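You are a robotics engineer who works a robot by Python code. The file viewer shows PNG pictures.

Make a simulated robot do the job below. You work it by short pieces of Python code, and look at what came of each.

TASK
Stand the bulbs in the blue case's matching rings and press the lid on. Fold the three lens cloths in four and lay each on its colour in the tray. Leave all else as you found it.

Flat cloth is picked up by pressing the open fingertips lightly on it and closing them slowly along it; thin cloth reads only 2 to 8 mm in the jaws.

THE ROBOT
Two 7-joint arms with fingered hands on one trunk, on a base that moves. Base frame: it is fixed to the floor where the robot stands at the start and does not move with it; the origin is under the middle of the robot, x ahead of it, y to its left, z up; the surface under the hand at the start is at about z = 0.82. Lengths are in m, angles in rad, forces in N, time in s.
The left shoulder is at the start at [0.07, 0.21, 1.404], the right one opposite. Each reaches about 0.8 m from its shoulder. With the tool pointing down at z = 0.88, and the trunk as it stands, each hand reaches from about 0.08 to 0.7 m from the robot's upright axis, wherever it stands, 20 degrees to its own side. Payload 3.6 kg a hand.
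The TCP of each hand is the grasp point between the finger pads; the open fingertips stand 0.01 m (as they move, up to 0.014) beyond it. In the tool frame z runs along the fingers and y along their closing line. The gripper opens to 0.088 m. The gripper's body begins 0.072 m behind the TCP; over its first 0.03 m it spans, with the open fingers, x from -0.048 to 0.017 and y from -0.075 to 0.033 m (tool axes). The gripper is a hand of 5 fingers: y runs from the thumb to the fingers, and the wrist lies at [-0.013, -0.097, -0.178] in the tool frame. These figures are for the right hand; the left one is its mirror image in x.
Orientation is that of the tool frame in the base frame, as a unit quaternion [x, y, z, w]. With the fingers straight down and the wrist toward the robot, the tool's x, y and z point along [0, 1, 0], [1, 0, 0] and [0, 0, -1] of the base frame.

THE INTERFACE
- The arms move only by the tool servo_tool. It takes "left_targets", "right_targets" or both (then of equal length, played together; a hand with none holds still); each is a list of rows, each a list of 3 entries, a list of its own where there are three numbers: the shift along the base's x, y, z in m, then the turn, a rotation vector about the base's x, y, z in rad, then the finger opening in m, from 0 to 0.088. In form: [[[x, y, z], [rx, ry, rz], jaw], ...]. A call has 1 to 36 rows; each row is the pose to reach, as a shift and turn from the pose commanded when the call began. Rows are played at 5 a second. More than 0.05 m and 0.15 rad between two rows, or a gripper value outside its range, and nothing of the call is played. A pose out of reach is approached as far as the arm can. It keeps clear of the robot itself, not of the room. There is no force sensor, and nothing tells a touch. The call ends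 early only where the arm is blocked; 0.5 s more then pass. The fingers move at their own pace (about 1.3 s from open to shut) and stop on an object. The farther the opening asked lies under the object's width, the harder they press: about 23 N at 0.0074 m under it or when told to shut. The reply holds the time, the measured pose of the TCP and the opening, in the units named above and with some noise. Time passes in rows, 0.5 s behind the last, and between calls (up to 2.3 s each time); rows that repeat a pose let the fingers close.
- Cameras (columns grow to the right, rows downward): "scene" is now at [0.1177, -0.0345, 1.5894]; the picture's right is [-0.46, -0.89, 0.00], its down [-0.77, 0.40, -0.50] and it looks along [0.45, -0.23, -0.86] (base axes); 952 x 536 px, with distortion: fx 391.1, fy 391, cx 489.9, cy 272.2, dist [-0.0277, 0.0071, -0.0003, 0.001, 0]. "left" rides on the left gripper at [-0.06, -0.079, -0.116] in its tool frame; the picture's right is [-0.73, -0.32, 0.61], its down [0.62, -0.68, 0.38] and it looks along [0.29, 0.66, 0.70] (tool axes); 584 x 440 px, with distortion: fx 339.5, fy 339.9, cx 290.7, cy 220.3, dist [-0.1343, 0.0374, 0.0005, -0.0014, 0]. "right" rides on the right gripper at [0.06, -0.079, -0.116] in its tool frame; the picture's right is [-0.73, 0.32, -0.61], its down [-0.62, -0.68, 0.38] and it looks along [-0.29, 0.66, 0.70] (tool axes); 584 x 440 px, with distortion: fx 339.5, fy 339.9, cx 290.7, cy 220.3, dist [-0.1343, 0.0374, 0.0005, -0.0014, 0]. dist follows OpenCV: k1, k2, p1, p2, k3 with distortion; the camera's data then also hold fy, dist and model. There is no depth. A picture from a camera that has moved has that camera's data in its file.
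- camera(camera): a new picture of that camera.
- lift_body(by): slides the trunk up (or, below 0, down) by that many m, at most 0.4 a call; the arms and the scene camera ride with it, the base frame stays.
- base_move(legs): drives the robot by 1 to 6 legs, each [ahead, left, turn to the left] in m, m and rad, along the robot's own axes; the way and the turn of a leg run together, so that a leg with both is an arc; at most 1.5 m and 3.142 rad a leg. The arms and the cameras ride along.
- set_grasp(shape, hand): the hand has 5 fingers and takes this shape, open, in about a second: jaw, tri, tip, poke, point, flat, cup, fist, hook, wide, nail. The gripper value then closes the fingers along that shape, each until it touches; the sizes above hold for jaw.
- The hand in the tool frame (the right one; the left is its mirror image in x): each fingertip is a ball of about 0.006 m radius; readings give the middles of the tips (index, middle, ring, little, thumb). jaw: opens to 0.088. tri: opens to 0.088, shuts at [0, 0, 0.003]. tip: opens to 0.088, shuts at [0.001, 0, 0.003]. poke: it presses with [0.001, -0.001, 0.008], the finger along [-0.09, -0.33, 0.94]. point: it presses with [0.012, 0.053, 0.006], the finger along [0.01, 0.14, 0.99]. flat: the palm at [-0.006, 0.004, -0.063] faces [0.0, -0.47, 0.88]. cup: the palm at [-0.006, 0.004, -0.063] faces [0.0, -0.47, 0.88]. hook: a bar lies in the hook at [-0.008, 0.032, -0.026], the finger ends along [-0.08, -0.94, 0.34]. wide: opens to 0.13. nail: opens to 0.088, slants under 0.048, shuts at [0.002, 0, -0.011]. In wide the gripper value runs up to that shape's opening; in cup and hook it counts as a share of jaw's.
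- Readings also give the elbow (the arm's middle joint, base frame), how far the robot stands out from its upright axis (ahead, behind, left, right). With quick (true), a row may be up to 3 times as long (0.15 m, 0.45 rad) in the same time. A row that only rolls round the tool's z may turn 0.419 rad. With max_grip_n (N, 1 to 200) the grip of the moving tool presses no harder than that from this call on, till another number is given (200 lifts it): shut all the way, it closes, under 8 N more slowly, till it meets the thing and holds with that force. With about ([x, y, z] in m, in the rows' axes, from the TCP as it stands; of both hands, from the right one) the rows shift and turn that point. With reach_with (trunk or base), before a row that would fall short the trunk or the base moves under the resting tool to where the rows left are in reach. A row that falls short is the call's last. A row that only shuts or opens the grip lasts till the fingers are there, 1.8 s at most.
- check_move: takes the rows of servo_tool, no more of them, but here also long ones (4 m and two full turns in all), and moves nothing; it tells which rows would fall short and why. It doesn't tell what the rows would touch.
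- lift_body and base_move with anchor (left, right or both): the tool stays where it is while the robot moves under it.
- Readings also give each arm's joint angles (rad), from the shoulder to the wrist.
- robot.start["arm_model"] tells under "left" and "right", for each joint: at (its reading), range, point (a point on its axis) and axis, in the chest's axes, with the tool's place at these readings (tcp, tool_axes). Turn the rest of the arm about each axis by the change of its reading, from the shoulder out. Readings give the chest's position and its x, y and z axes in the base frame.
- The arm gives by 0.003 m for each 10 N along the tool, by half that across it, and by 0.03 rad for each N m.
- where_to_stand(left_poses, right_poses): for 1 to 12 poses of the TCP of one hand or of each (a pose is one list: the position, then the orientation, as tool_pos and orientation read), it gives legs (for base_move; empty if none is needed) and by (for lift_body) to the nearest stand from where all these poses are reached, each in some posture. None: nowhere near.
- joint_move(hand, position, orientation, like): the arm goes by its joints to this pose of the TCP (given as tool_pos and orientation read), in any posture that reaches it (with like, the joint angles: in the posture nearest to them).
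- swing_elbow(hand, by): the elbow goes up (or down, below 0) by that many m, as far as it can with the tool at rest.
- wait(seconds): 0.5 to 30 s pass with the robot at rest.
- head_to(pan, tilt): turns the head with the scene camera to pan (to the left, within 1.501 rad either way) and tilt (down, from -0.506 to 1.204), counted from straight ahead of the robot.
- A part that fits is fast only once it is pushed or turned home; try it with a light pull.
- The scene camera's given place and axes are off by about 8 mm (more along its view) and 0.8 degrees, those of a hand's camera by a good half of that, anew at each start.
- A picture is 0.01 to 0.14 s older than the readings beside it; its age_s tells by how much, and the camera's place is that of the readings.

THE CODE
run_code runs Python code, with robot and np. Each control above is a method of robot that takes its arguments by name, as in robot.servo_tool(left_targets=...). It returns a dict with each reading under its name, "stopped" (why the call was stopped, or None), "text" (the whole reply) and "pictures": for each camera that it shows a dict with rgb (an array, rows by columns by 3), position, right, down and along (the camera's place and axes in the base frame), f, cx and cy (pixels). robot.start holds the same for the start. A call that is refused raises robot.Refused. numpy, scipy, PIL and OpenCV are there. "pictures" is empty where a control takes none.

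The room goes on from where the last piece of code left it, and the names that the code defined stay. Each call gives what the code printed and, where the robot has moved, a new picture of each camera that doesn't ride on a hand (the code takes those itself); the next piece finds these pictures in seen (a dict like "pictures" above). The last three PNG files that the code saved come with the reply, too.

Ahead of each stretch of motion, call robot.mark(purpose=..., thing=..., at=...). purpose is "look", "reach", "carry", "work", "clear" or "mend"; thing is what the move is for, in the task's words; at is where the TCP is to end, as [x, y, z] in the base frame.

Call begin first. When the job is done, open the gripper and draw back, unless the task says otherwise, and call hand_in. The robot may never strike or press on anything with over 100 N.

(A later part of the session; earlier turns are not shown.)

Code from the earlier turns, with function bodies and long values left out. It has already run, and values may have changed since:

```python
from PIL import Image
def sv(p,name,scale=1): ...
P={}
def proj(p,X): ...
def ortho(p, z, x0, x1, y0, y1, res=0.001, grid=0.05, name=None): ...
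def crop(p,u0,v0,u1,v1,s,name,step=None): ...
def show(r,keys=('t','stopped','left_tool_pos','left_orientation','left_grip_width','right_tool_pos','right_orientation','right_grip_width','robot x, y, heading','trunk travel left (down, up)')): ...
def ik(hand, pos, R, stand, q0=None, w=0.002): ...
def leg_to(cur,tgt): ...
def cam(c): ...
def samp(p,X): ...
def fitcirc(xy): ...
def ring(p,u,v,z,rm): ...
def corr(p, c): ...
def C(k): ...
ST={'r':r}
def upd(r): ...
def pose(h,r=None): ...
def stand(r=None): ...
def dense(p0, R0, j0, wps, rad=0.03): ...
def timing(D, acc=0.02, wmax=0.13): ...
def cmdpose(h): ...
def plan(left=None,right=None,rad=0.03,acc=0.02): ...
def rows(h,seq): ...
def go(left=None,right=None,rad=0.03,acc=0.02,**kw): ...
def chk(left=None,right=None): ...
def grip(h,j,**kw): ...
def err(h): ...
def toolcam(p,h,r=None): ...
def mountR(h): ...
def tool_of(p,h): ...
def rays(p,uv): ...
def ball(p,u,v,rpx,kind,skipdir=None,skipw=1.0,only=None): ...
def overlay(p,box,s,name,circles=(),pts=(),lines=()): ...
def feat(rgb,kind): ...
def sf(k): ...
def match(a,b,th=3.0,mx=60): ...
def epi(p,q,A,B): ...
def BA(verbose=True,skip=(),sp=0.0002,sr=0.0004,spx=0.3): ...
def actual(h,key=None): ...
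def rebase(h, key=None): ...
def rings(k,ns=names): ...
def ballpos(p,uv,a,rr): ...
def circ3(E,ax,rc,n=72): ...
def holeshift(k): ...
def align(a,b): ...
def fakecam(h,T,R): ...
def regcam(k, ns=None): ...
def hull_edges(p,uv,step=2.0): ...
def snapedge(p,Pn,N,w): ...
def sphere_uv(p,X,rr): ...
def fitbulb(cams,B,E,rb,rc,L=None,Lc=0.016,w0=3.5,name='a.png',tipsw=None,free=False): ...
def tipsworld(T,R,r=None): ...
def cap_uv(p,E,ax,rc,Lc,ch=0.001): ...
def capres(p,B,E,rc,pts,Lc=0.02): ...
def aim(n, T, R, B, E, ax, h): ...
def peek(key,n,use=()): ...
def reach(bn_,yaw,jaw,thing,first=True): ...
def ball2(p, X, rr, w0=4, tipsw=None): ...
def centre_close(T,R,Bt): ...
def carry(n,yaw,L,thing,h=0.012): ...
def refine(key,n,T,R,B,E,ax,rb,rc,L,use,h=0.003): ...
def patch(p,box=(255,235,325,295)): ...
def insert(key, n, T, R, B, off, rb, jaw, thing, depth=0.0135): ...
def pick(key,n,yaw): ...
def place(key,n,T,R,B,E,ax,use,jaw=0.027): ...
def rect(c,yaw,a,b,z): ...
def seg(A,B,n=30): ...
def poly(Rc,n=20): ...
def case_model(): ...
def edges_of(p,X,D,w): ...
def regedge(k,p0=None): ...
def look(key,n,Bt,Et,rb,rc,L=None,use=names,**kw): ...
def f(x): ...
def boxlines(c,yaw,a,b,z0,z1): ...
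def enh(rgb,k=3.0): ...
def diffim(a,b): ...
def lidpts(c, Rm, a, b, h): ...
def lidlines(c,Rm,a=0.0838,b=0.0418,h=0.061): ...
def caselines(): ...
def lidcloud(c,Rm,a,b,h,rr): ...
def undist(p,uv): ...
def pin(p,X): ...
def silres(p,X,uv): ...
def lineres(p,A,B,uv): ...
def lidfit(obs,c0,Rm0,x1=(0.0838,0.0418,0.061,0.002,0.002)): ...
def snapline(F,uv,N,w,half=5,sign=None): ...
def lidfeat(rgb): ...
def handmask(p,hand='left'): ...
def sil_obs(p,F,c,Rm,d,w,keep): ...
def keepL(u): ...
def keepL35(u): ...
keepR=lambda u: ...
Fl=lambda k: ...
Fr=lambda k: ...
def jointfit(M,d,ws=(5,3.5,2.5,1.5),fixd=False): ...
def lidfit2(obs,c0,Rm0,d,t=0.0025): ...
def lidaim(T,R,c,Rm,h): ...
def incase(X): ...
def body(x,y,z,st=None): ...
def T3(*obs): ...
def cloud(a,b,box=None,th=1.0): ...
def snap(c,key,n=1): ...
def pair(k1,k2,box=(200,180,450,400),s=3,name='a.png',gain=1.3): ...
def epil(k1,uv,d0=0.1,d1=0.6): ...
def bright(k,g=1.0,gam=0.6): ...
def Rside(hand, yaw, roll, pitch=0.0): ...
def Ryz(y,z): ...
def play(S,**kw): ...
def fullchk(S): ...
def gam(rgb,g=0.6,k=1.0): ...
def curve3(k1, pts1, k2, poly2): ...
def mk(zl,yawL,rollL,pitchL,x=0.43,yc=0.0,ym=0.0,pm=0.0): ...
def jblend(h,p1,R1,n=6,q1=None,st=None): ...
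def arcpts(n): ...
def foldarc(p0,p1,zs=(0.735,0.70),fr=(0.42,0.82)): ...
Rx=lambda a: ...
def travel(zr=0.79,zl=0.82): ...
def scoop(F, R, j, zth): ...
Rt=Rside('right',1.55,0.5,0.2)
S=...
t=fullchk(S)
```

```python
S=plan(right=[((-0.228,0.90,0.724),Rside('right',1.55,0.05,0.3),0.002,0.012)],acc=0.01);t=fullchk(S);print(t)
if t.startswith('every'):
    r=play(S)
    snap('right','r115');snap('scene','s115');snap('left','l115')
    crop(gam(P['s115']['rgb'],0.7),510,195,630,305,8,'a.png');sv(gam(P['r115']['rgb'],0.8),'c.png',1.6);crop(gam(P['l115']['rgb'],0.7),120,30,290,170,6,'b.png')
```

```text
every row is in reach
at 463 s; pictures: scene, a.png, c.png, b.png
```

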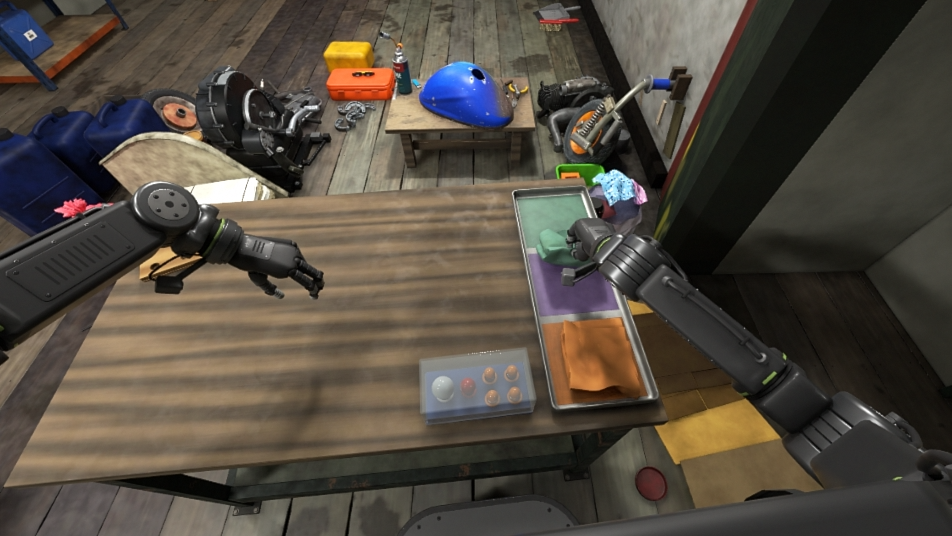

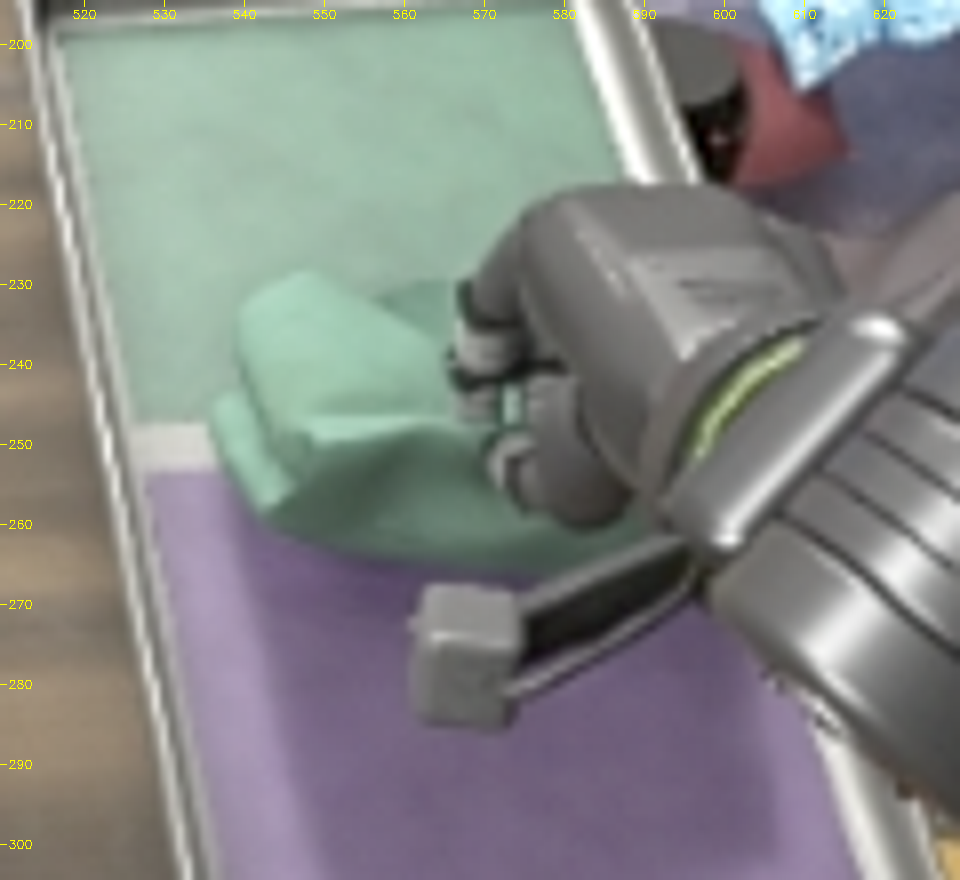

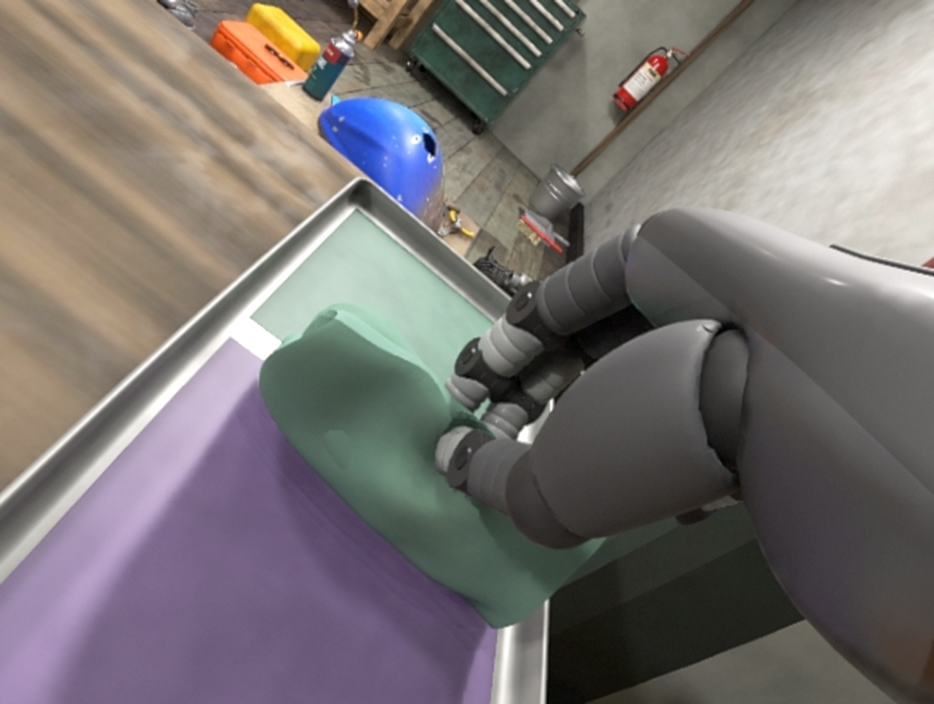

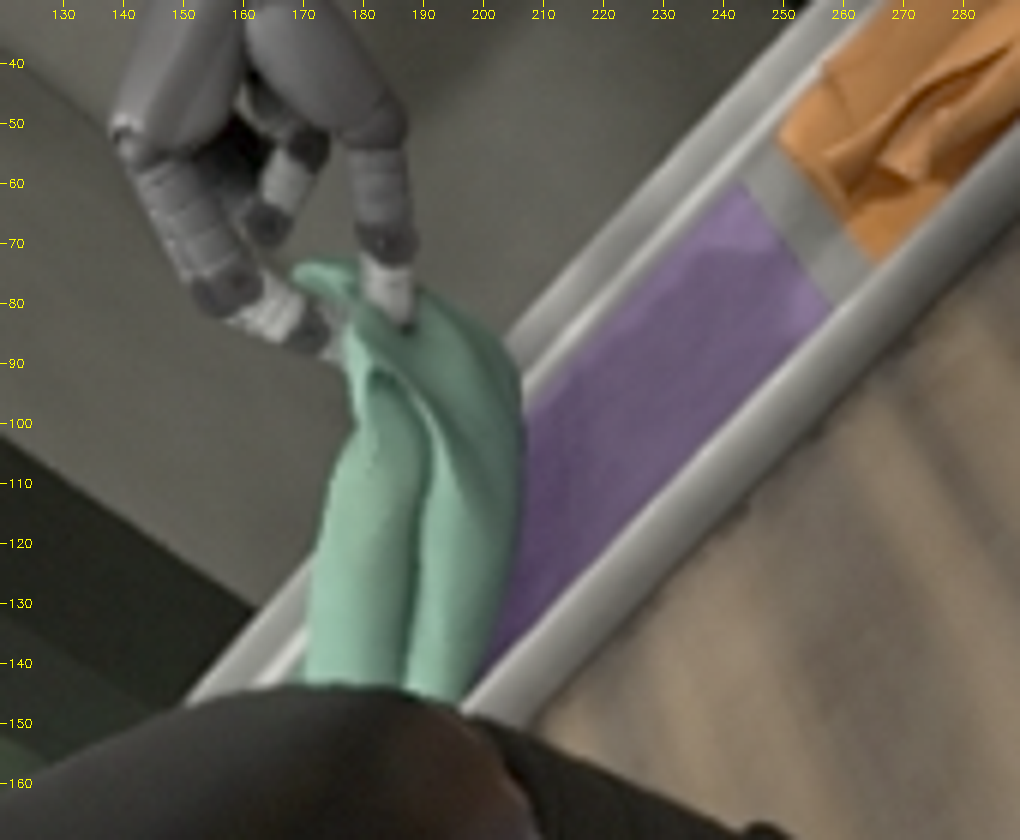

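```python
p=snap('scene','s116');pl_=snap('left','l116');pr_=snap('right','r116')
show(ST['r'])
Image.fromarray(p['rgb']).save('a.png')
Image.fromarray(np.hstack([pl_['rgb'],pr_['rgb']])).save('b.png')
uv=proj(p,np.array([[-0.228,0.9,0.7]]));print(uv)
u,v=uv[0].astype(int)
crop(p,u-130,v-110,u+130,v+110,4,'c.png')
```

```text
{'t': 463.3, 'stopped': None, 'left_tool_pos': [-0.7051, 0.849, 0.7574], 'left_orientation': [0.727, 0.687, 0.015, 0.018], 'left_grip_width': 0.0439, 'right_tool_pos': [-0.2298, 0.9, 0.7237], 'right_orientation': [0.012, 0.989, 0.147, -0.025], 'right_grip_width': 0.0091, 'robot x, y, heading': [-0.4478, 0.3502, 1.552], 'trunk travel left (down, up)': [-0.626, 0.314]}
[[576.4682 261.0517]]
at 463 s; pictures: a.png, b.png, c.png
```

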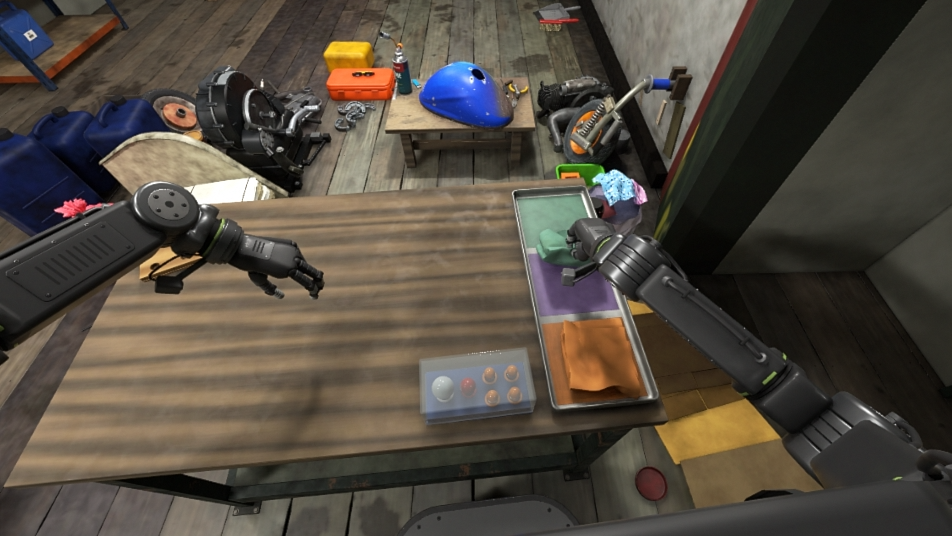

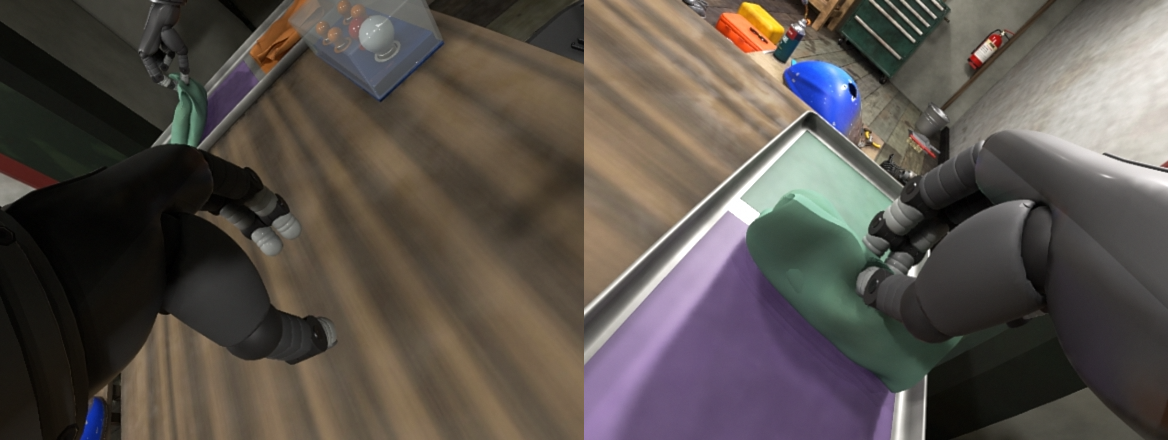

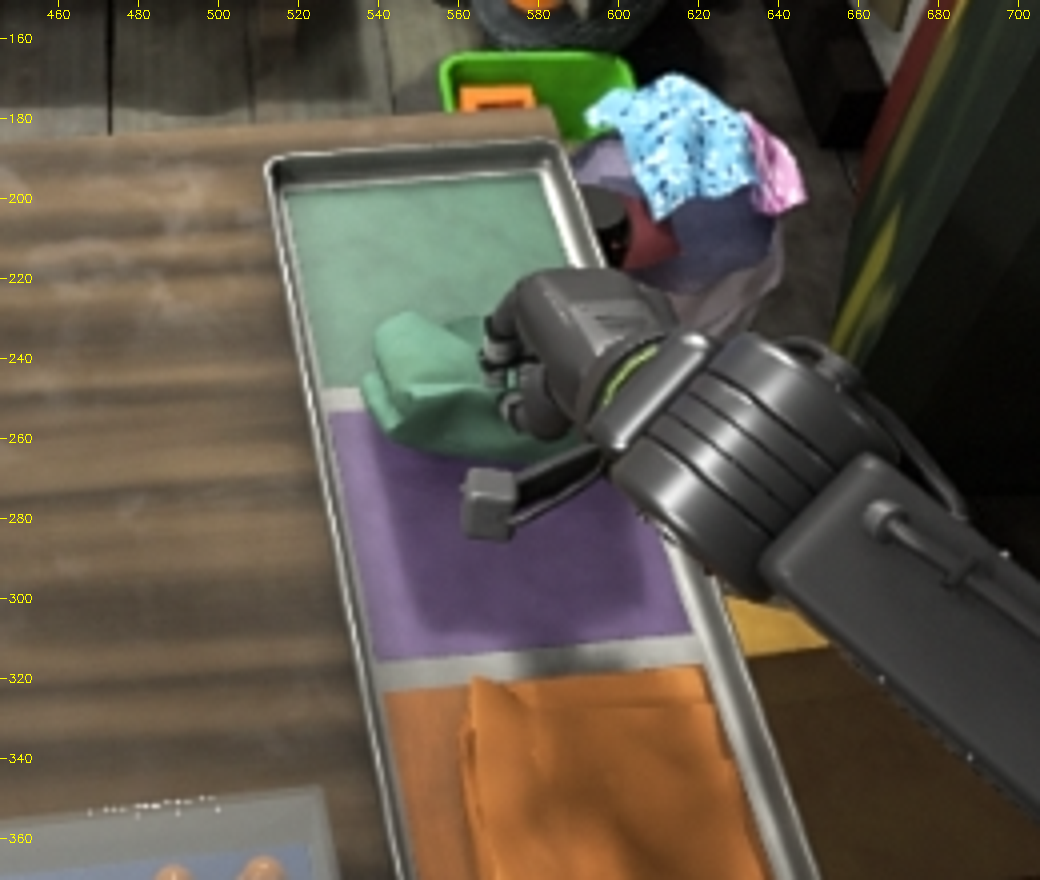

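```python
robot.mark(purpose='carry',thing='green lens cloth',at=[-0.222,0.998,0.671])
S=plan(right=[(np.array([-0.227,0.884,0.702]),Rside('right',1.55,0.05,0.38),0.002,0.02),(np.array([-0.226,0.872,0.674]),Rside('right',1.55,0.03,0.5),0.002,0.02)])
print(len(S['right']))
r=play(S);show(r)
p=snap('scene','s117');pl_=snap('left','l117');pr_=snap('right','r117')
Image.fromarray(np.hstack([pl_['rgb'],pr_['rgb']])).save('b.png')
crop(p,480,170,680,370,5,'c.png')
```

```text
5
{'t': 465.0, 'stopped': None, 'left_tool_pos': [-0.7052, 0.8492, 0.7574], 'left_orientation': [0.727, 0.687, 0.015, 0.018], 'left_grip_width': 0.0439, 'right_tool_pos': [-0.2279, 0.8721, 0.672], 'right_orientation': [0.013, 0.969, 0.248, -0.012], 'right_grip_width': 0.0091, 'robot x, y, heading': [-0.4478, 0.3502, 1.552], 'trunk travel left (down, up)': [-0.626, 0.314]}
at 465 s; pictures: scene, b.png, c.png
```

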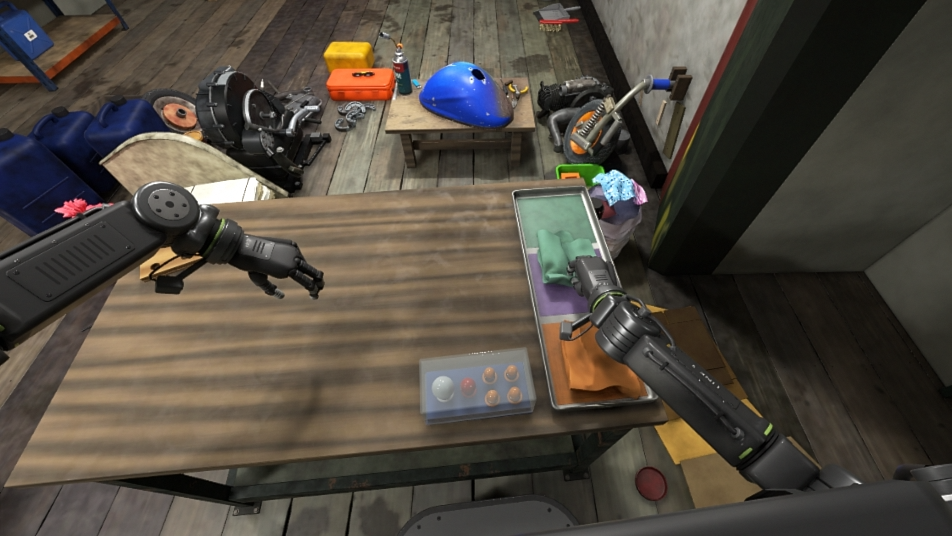

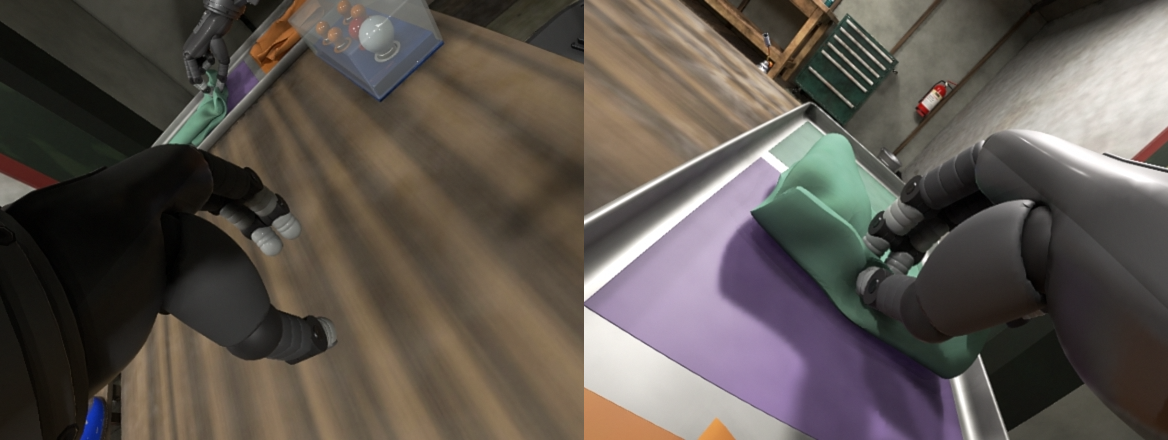

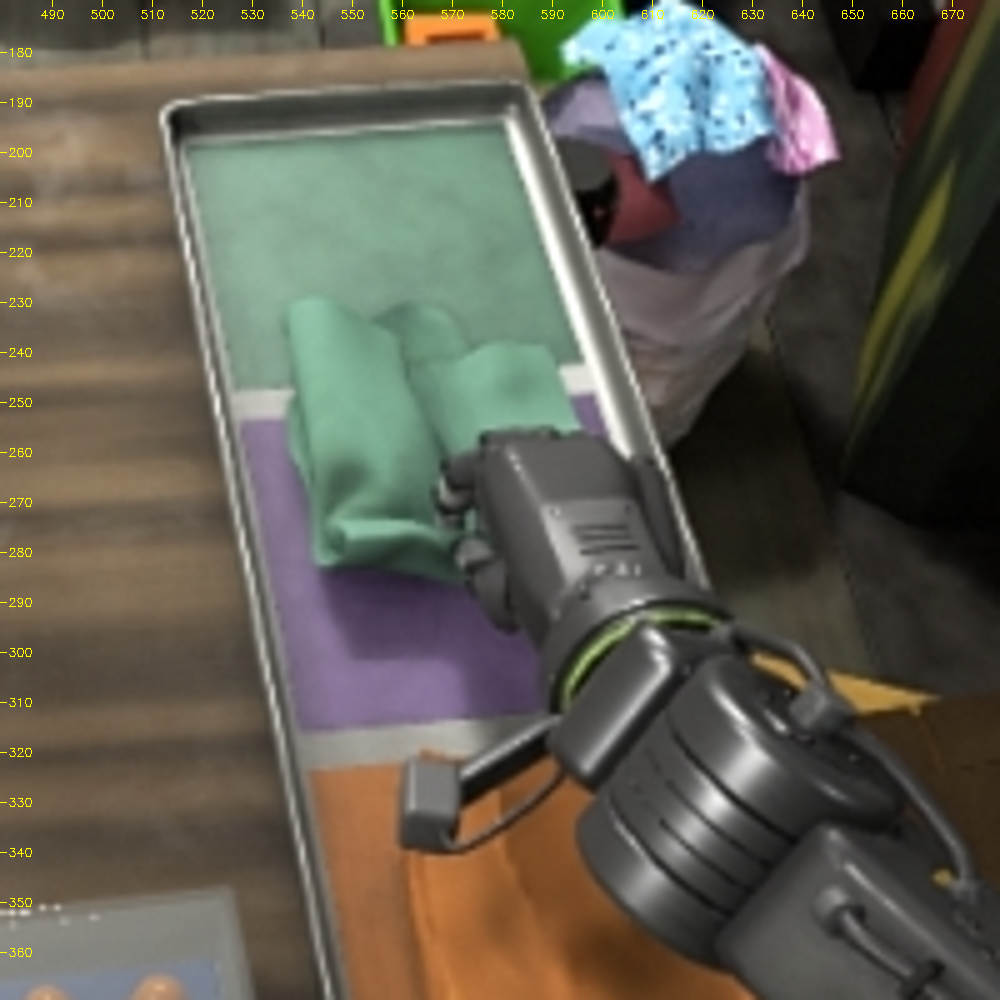

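```python
ortho(P['s117'],0.665,-0.35,-0.1,0.8,1.15,0.0004,0.05,'a.png')
crop(P['l117'],150,40,290,170,7,'b.png')
crop(P['r117'],130,100,430,400,3,'c.png')
```

```text
at 465 s; pictures: a.png, b.png, c.png
```

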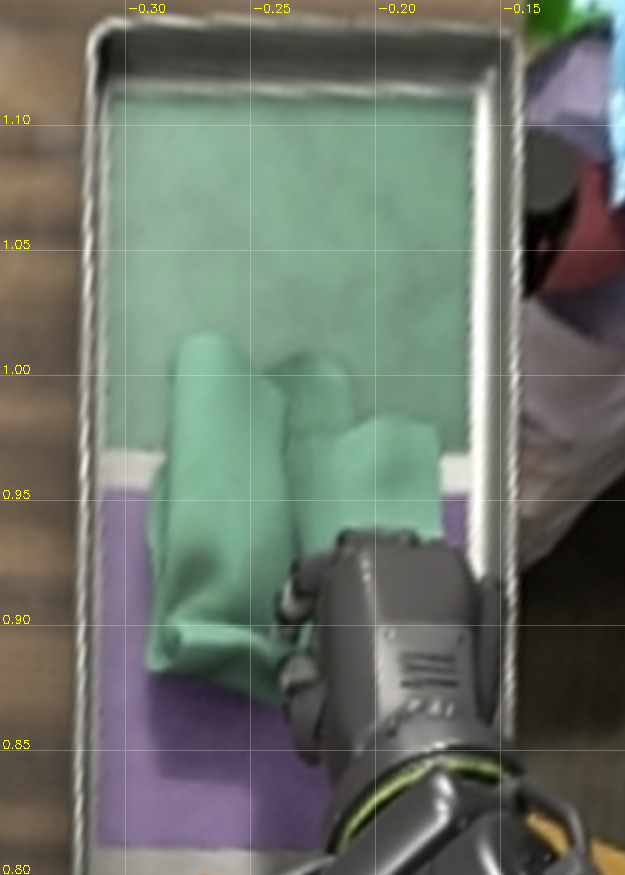

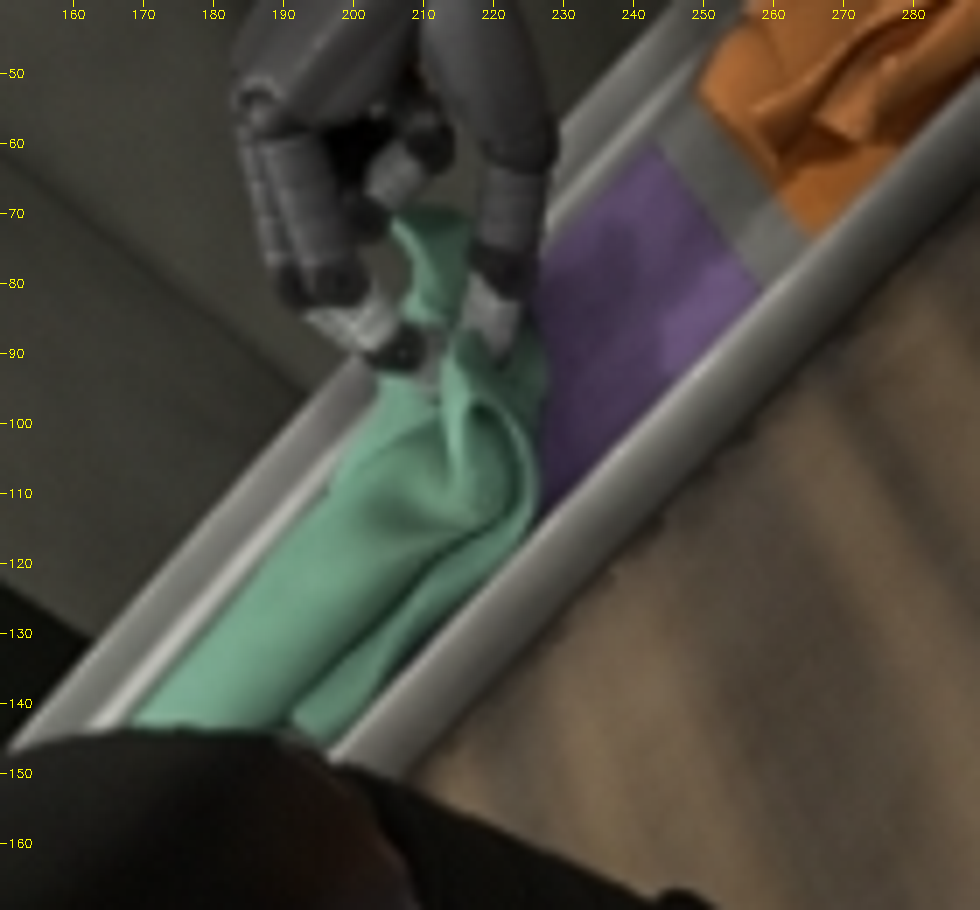

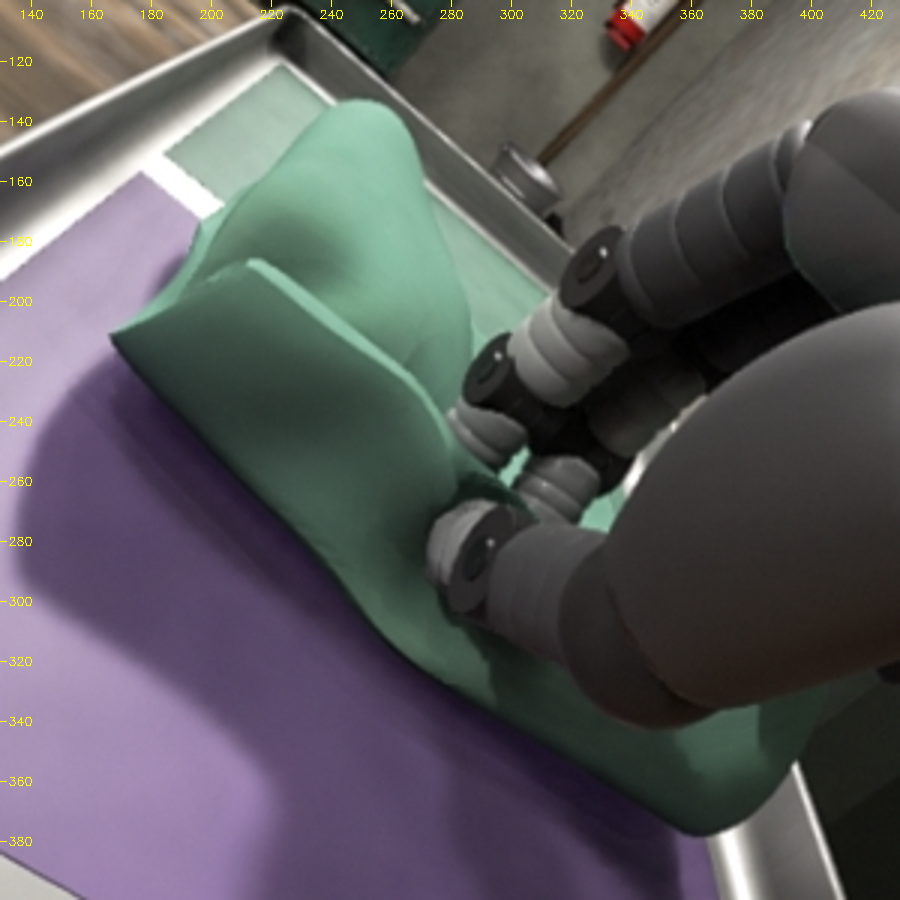

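```python
S=plan(right=[(np.array([-0.224,0.94,0.674]),Rside('right',1.55,0.03,0.5),0.002,0.018)])
print(len(S['right']))
r=play(S);show(r)
p=snap('scene','s118');pl_=snap('left','l118');pr_=snap('right','r118')
ortho(p,0.665,-0.35,-0.1,0.8,1.15,0.0004,0.05,'a.png')
crop(pl_,120,60,260,190,7,'b.png')
crop(pr_,130,100,430,400,3,'c.png')
```

```text
5
{'t': 466.4, 'stopped': None, 'left_tool_pos': [-0.7052, 0.8492, 0.7573], 'left_orientation': [0.727, 0.687, 0.015, 0.018], 'left_grip_width': 0.0439, 'right_tool_pos': [-0.2237, 0.9405, 0.6716], 'right_orientation': [0.013, 0.969, 0.247, -0.012], 'right_grip_width': 0.0091, 'robot x, y, heading': [-0.4478, 0.3502, 1.552], 'trunk travel left (down, up)': [-0.626, 0.314]}
at 466 s; pictures: scene, a.png, b.png, c.png
```

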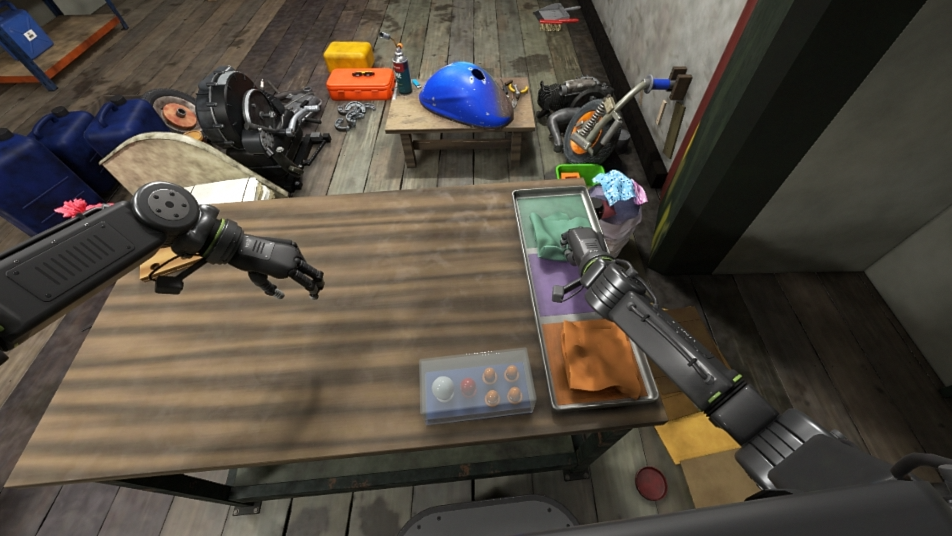

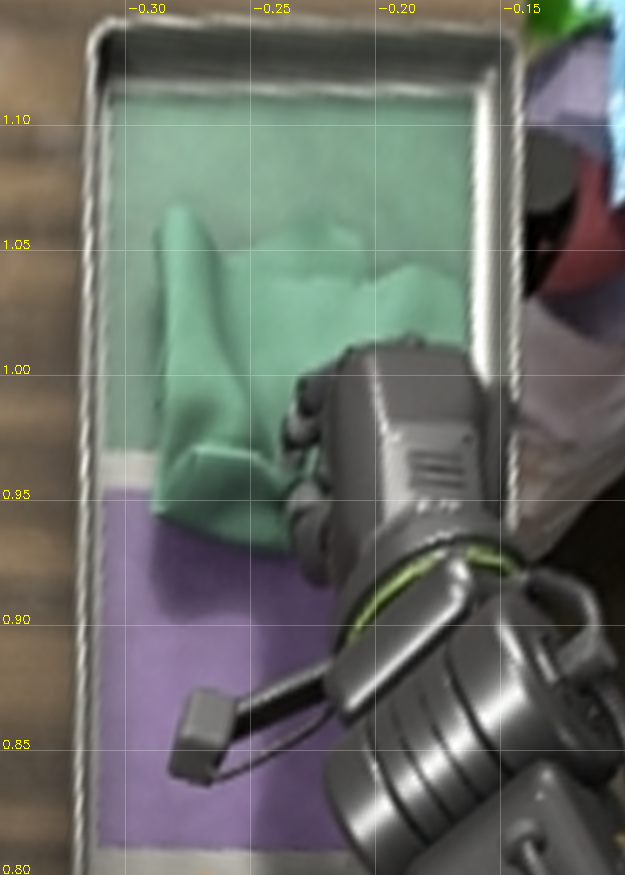

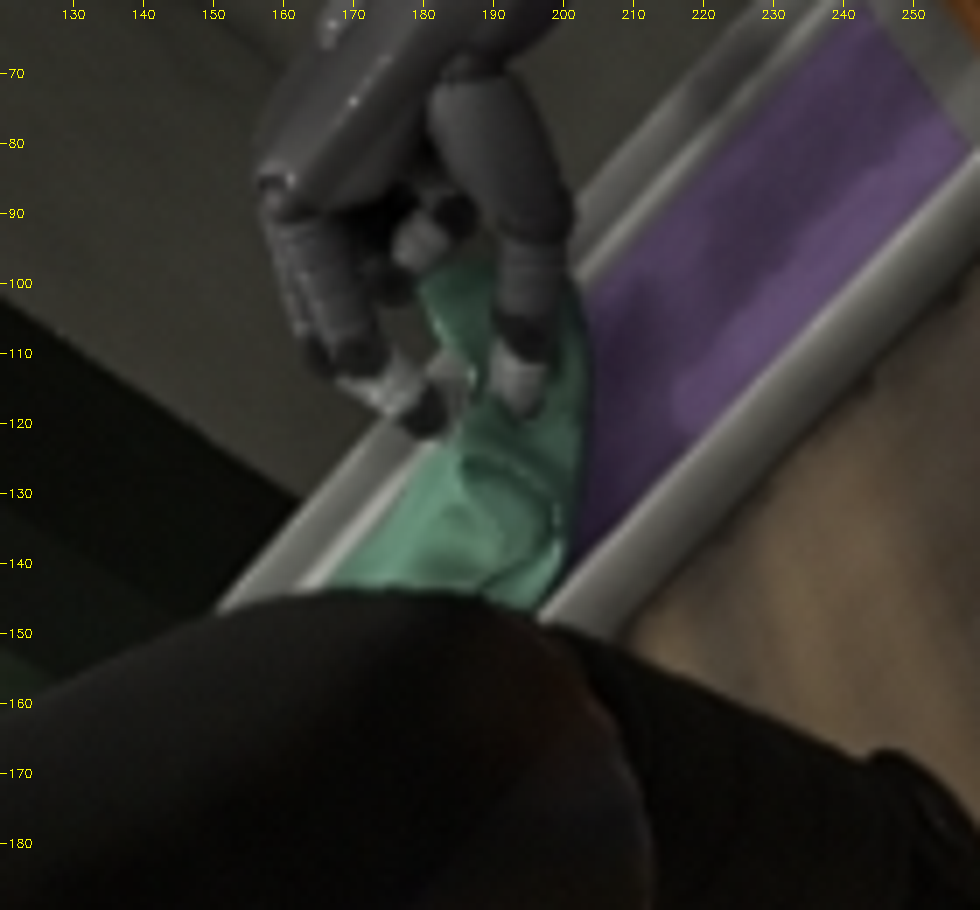

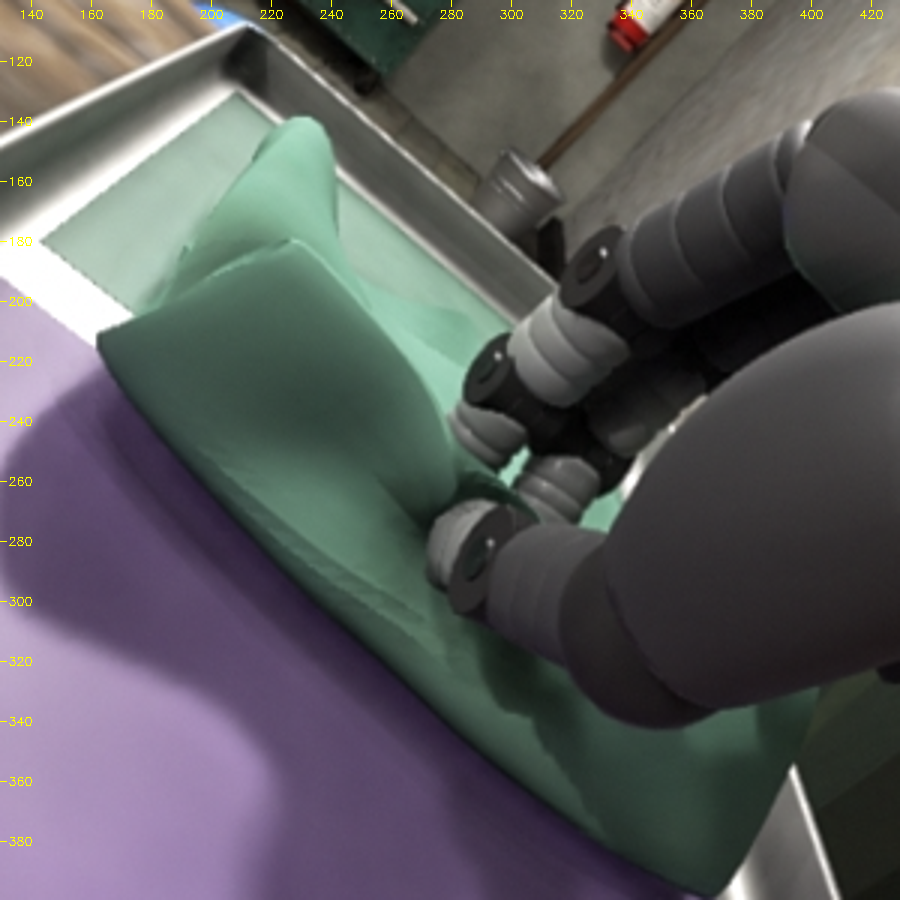

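```python
S=plan(right=[(np.array([-0.225,1.015,0.674]),Rside('right',1.55,0.03,0.5),0.002,0.018),(np.array([-0.225,0.997,0.671]),Rside('right',1.55,0.03,0.62),0.002,0.012)],rad=0.003)
print(len(S['right']))
st=stand();q=np.array(ST['r']['right_joint angles'])
for s in S['right'][::2]:
    q,e,_=ik('right',s[0],s[1],st,q);print(np.round(s[0],3),round(e,4),np.round(q,2))
r=play(S);show(r)
p=snap('scene','s119');pl_=snap('left','l119');pr_=snap('right','r119')
ortho(p,0.665,-0.35,-0.1,0.85,1.2,0.0004,0.05,'a.png')
crop(pl_,100,70,240,200,7,'b.png')
crop(pr_,130,100,430,430,3,'c.png')
```

```text
8
[-0.224  0.953  0.674] 0.0 [ 0.29  0.51 -0.6   1.49 -0.29 -0.56  1.03]
[-0.225  0.989  0.674] 0.0 [ 0.43  0.48 -0.68  1.33 -0.27 -0.51  1.07]
[-0.225  1.012  0.673] 0.0 [ 0.5   0.44 -0.71  1.21 -0.32 -0.45  1.13]
[-0.225  1.001  0.672] 0.0 [ 0.41  0.42 -0.62  1.25 -0.52 -0.41  1.23]
{'t': 468.5, 'stopped': None, 'left_tool_pos': [-0.7053, 0.8491, 0.7573], 'left_orientation': [0.727, 0.687, 0.015, 0.018], 'left_grip_width': 0.0439, 'right_tool_pos': [-0.2271, 0.9976, 0.6696], 'right_orientation': [0.014, 0.953, 0.304, -0.009], 'right_grip_width': 0.0091, 'robot x, y, heading': [-0.4478, 0.3502, 1.552], 'trunk travel left (down, up)': [-0.626, 0.314]}
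at 468 s; pictures: scene, a.png, b.png, c.png
```

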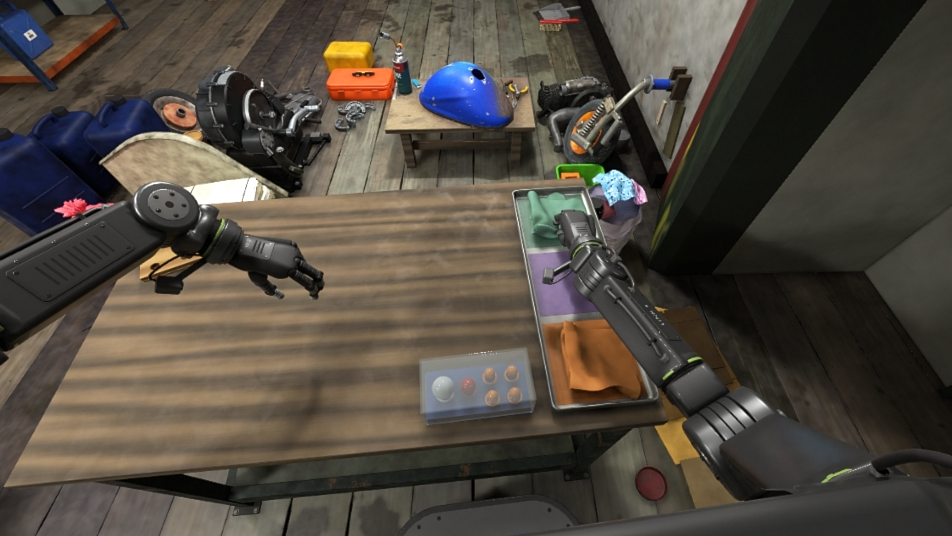

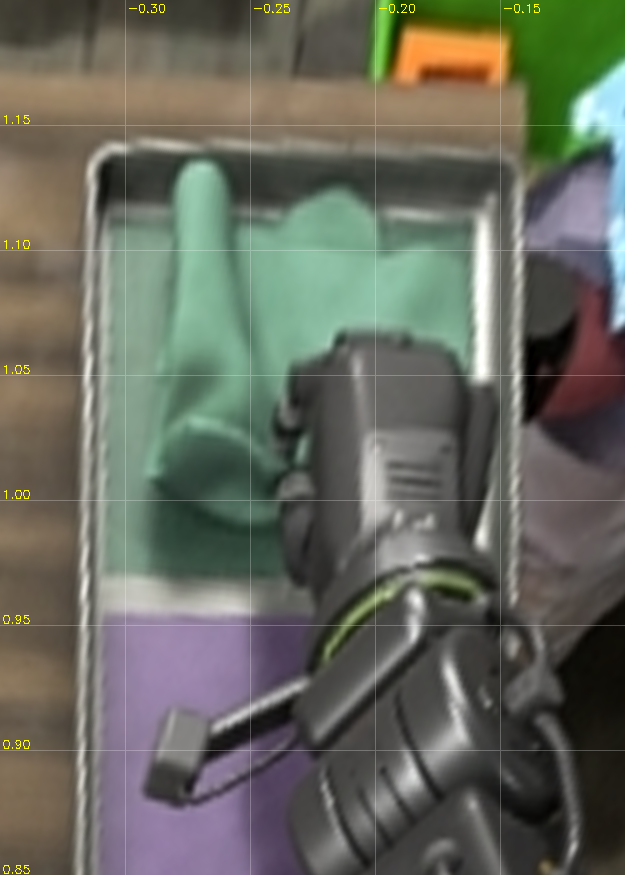

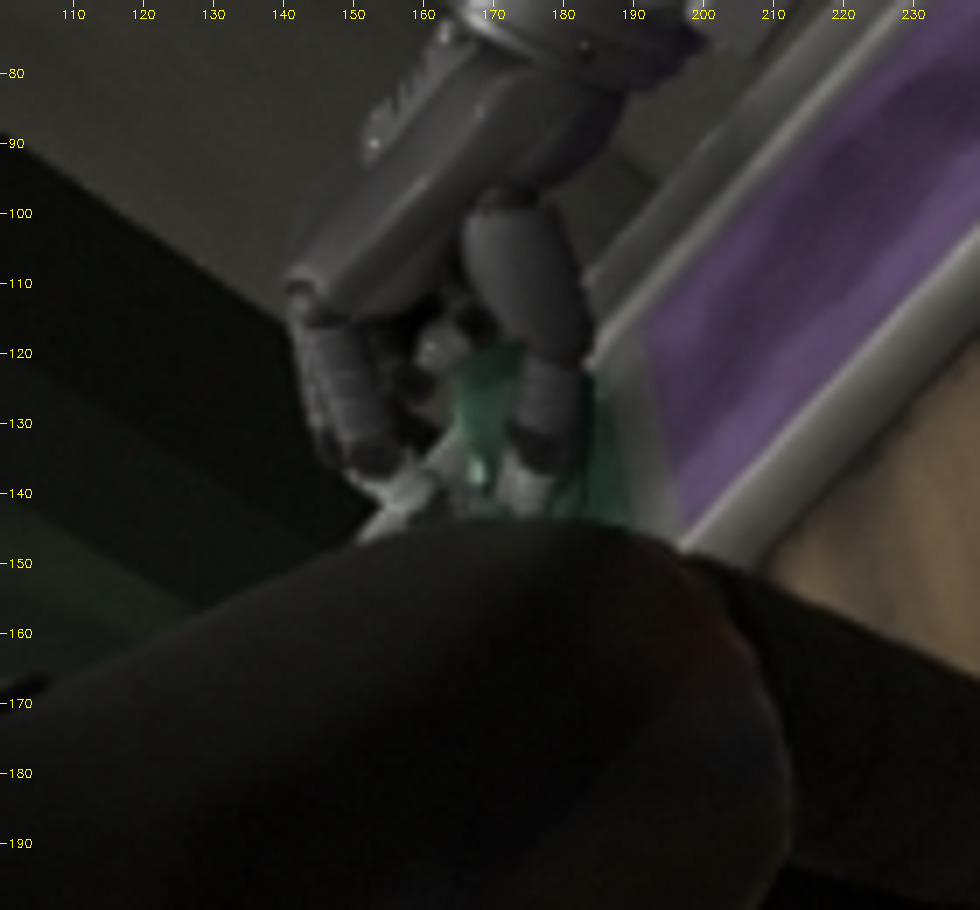

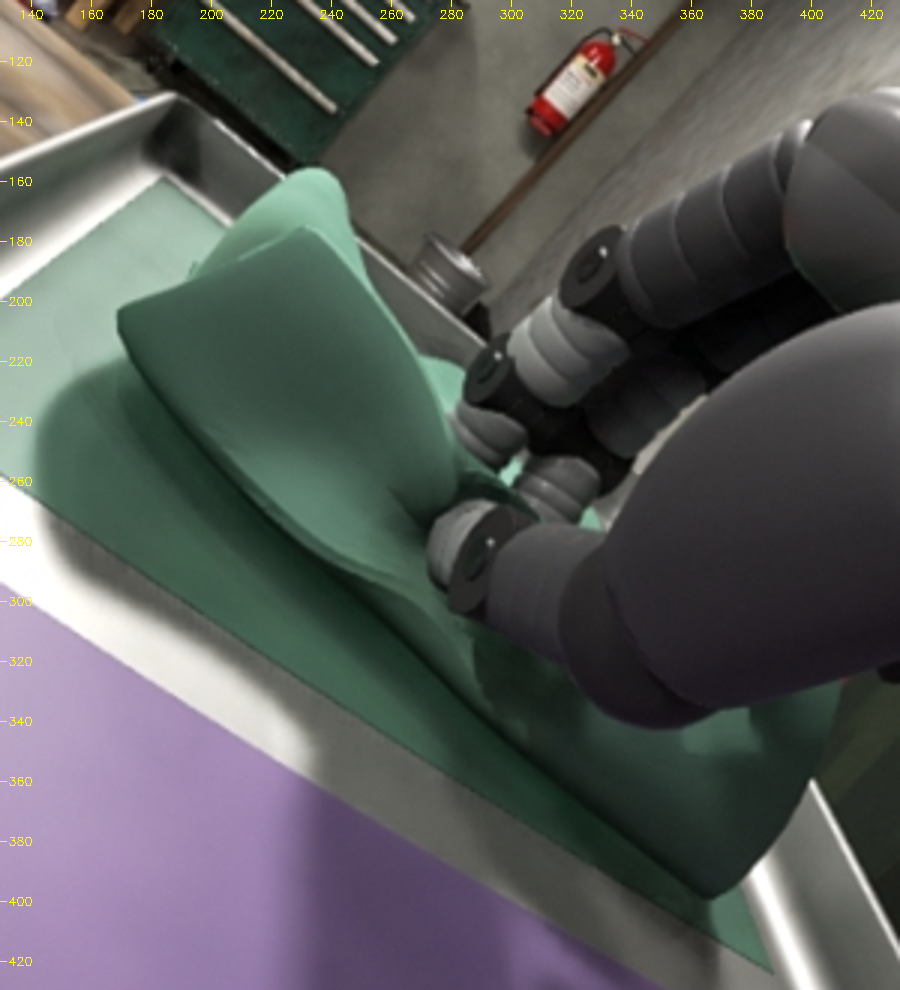

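```python
robot.mark(purpose='clear',thing='green lens cloth',at=[-0.235,0.90,0.79])
p0,R0=cmdpose('right')
S={'right':[(p0,R0,0.016),(p0+np.array([0,-0.001,0.004]),R0,0.03)]}
r=play(S)
p0,R0=cmdpose('right')
r=go(right=[(p0+np.array([0,-0.012,0.035]),R0,0.04,0.02),(np.array([-0.235,0.90,0.79]),Rside('right',1.55,0.0,0.2),0.04,0.04)]);show(r)
p=snap('scene','s120');pl_=snap('left','l120');pr_=snap('right','r120')
ortho(p,0.665,-0.35,-0.1,0.85,1.2,0.0004,0.05,'a.png')
Image.fromarray(np.hstack([pl_['rgb'],pr_['rgb']])).save('b.png')
```

```text
{'t': 471.8, 'stopped': None, 'left_tool_pos': [-0.705, 0.8491, 0.7573], 'left_orientation': [0.727, 0.687, 0.015, 0.018], 'left_grip_width': 0.0439, 'right_tool_pos': [-0.2358, 0.8994, 0.7887], 'right_orientation': [0.008, 0.995, 0.101, 0.003], 'right_grip_width': 0.0392, 'robot x, y, heading': [-0.4478, 0.3502, 1.552], 'trunk travel left (down, up)': [-0.626, 0.314]}
at 472 s; pictures: scene, a.png, b.png
```

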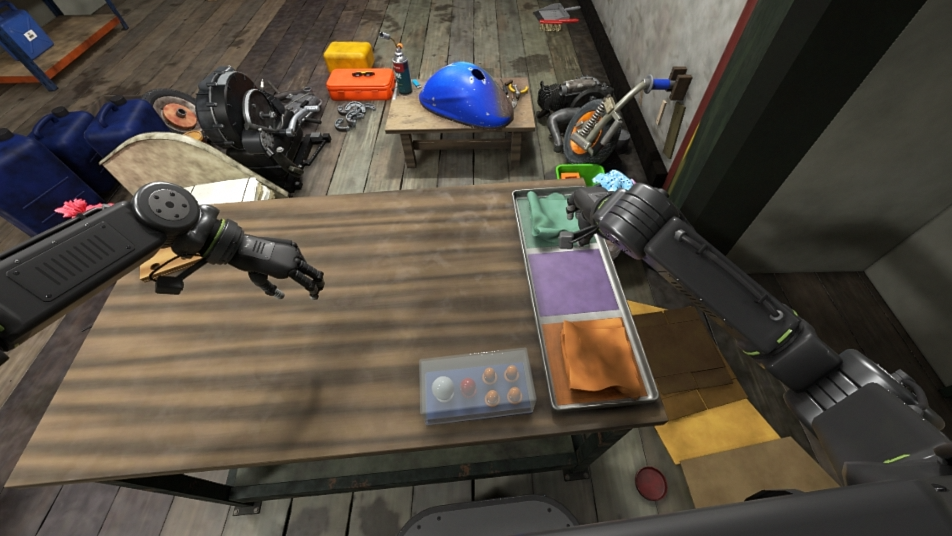

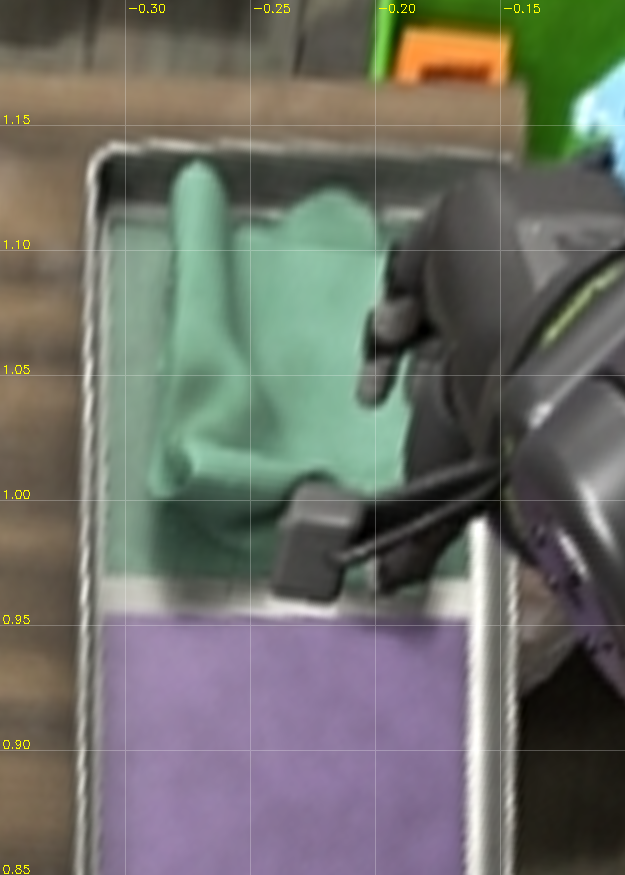

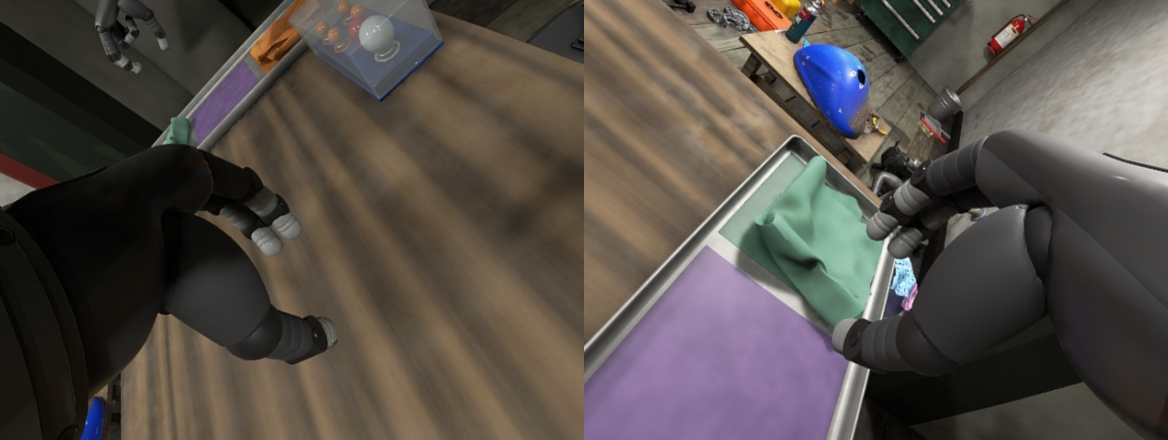

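```python
crop(P['r120'],130,130,330,340,5,'a.png')
crop(P['s120'],510,180,610,260,10,'b.png')
crop(P['l120'],150,20,320,160,6,'c.png')
```

```text
at 472 s; pictures: a.png, b.png, c.png
```

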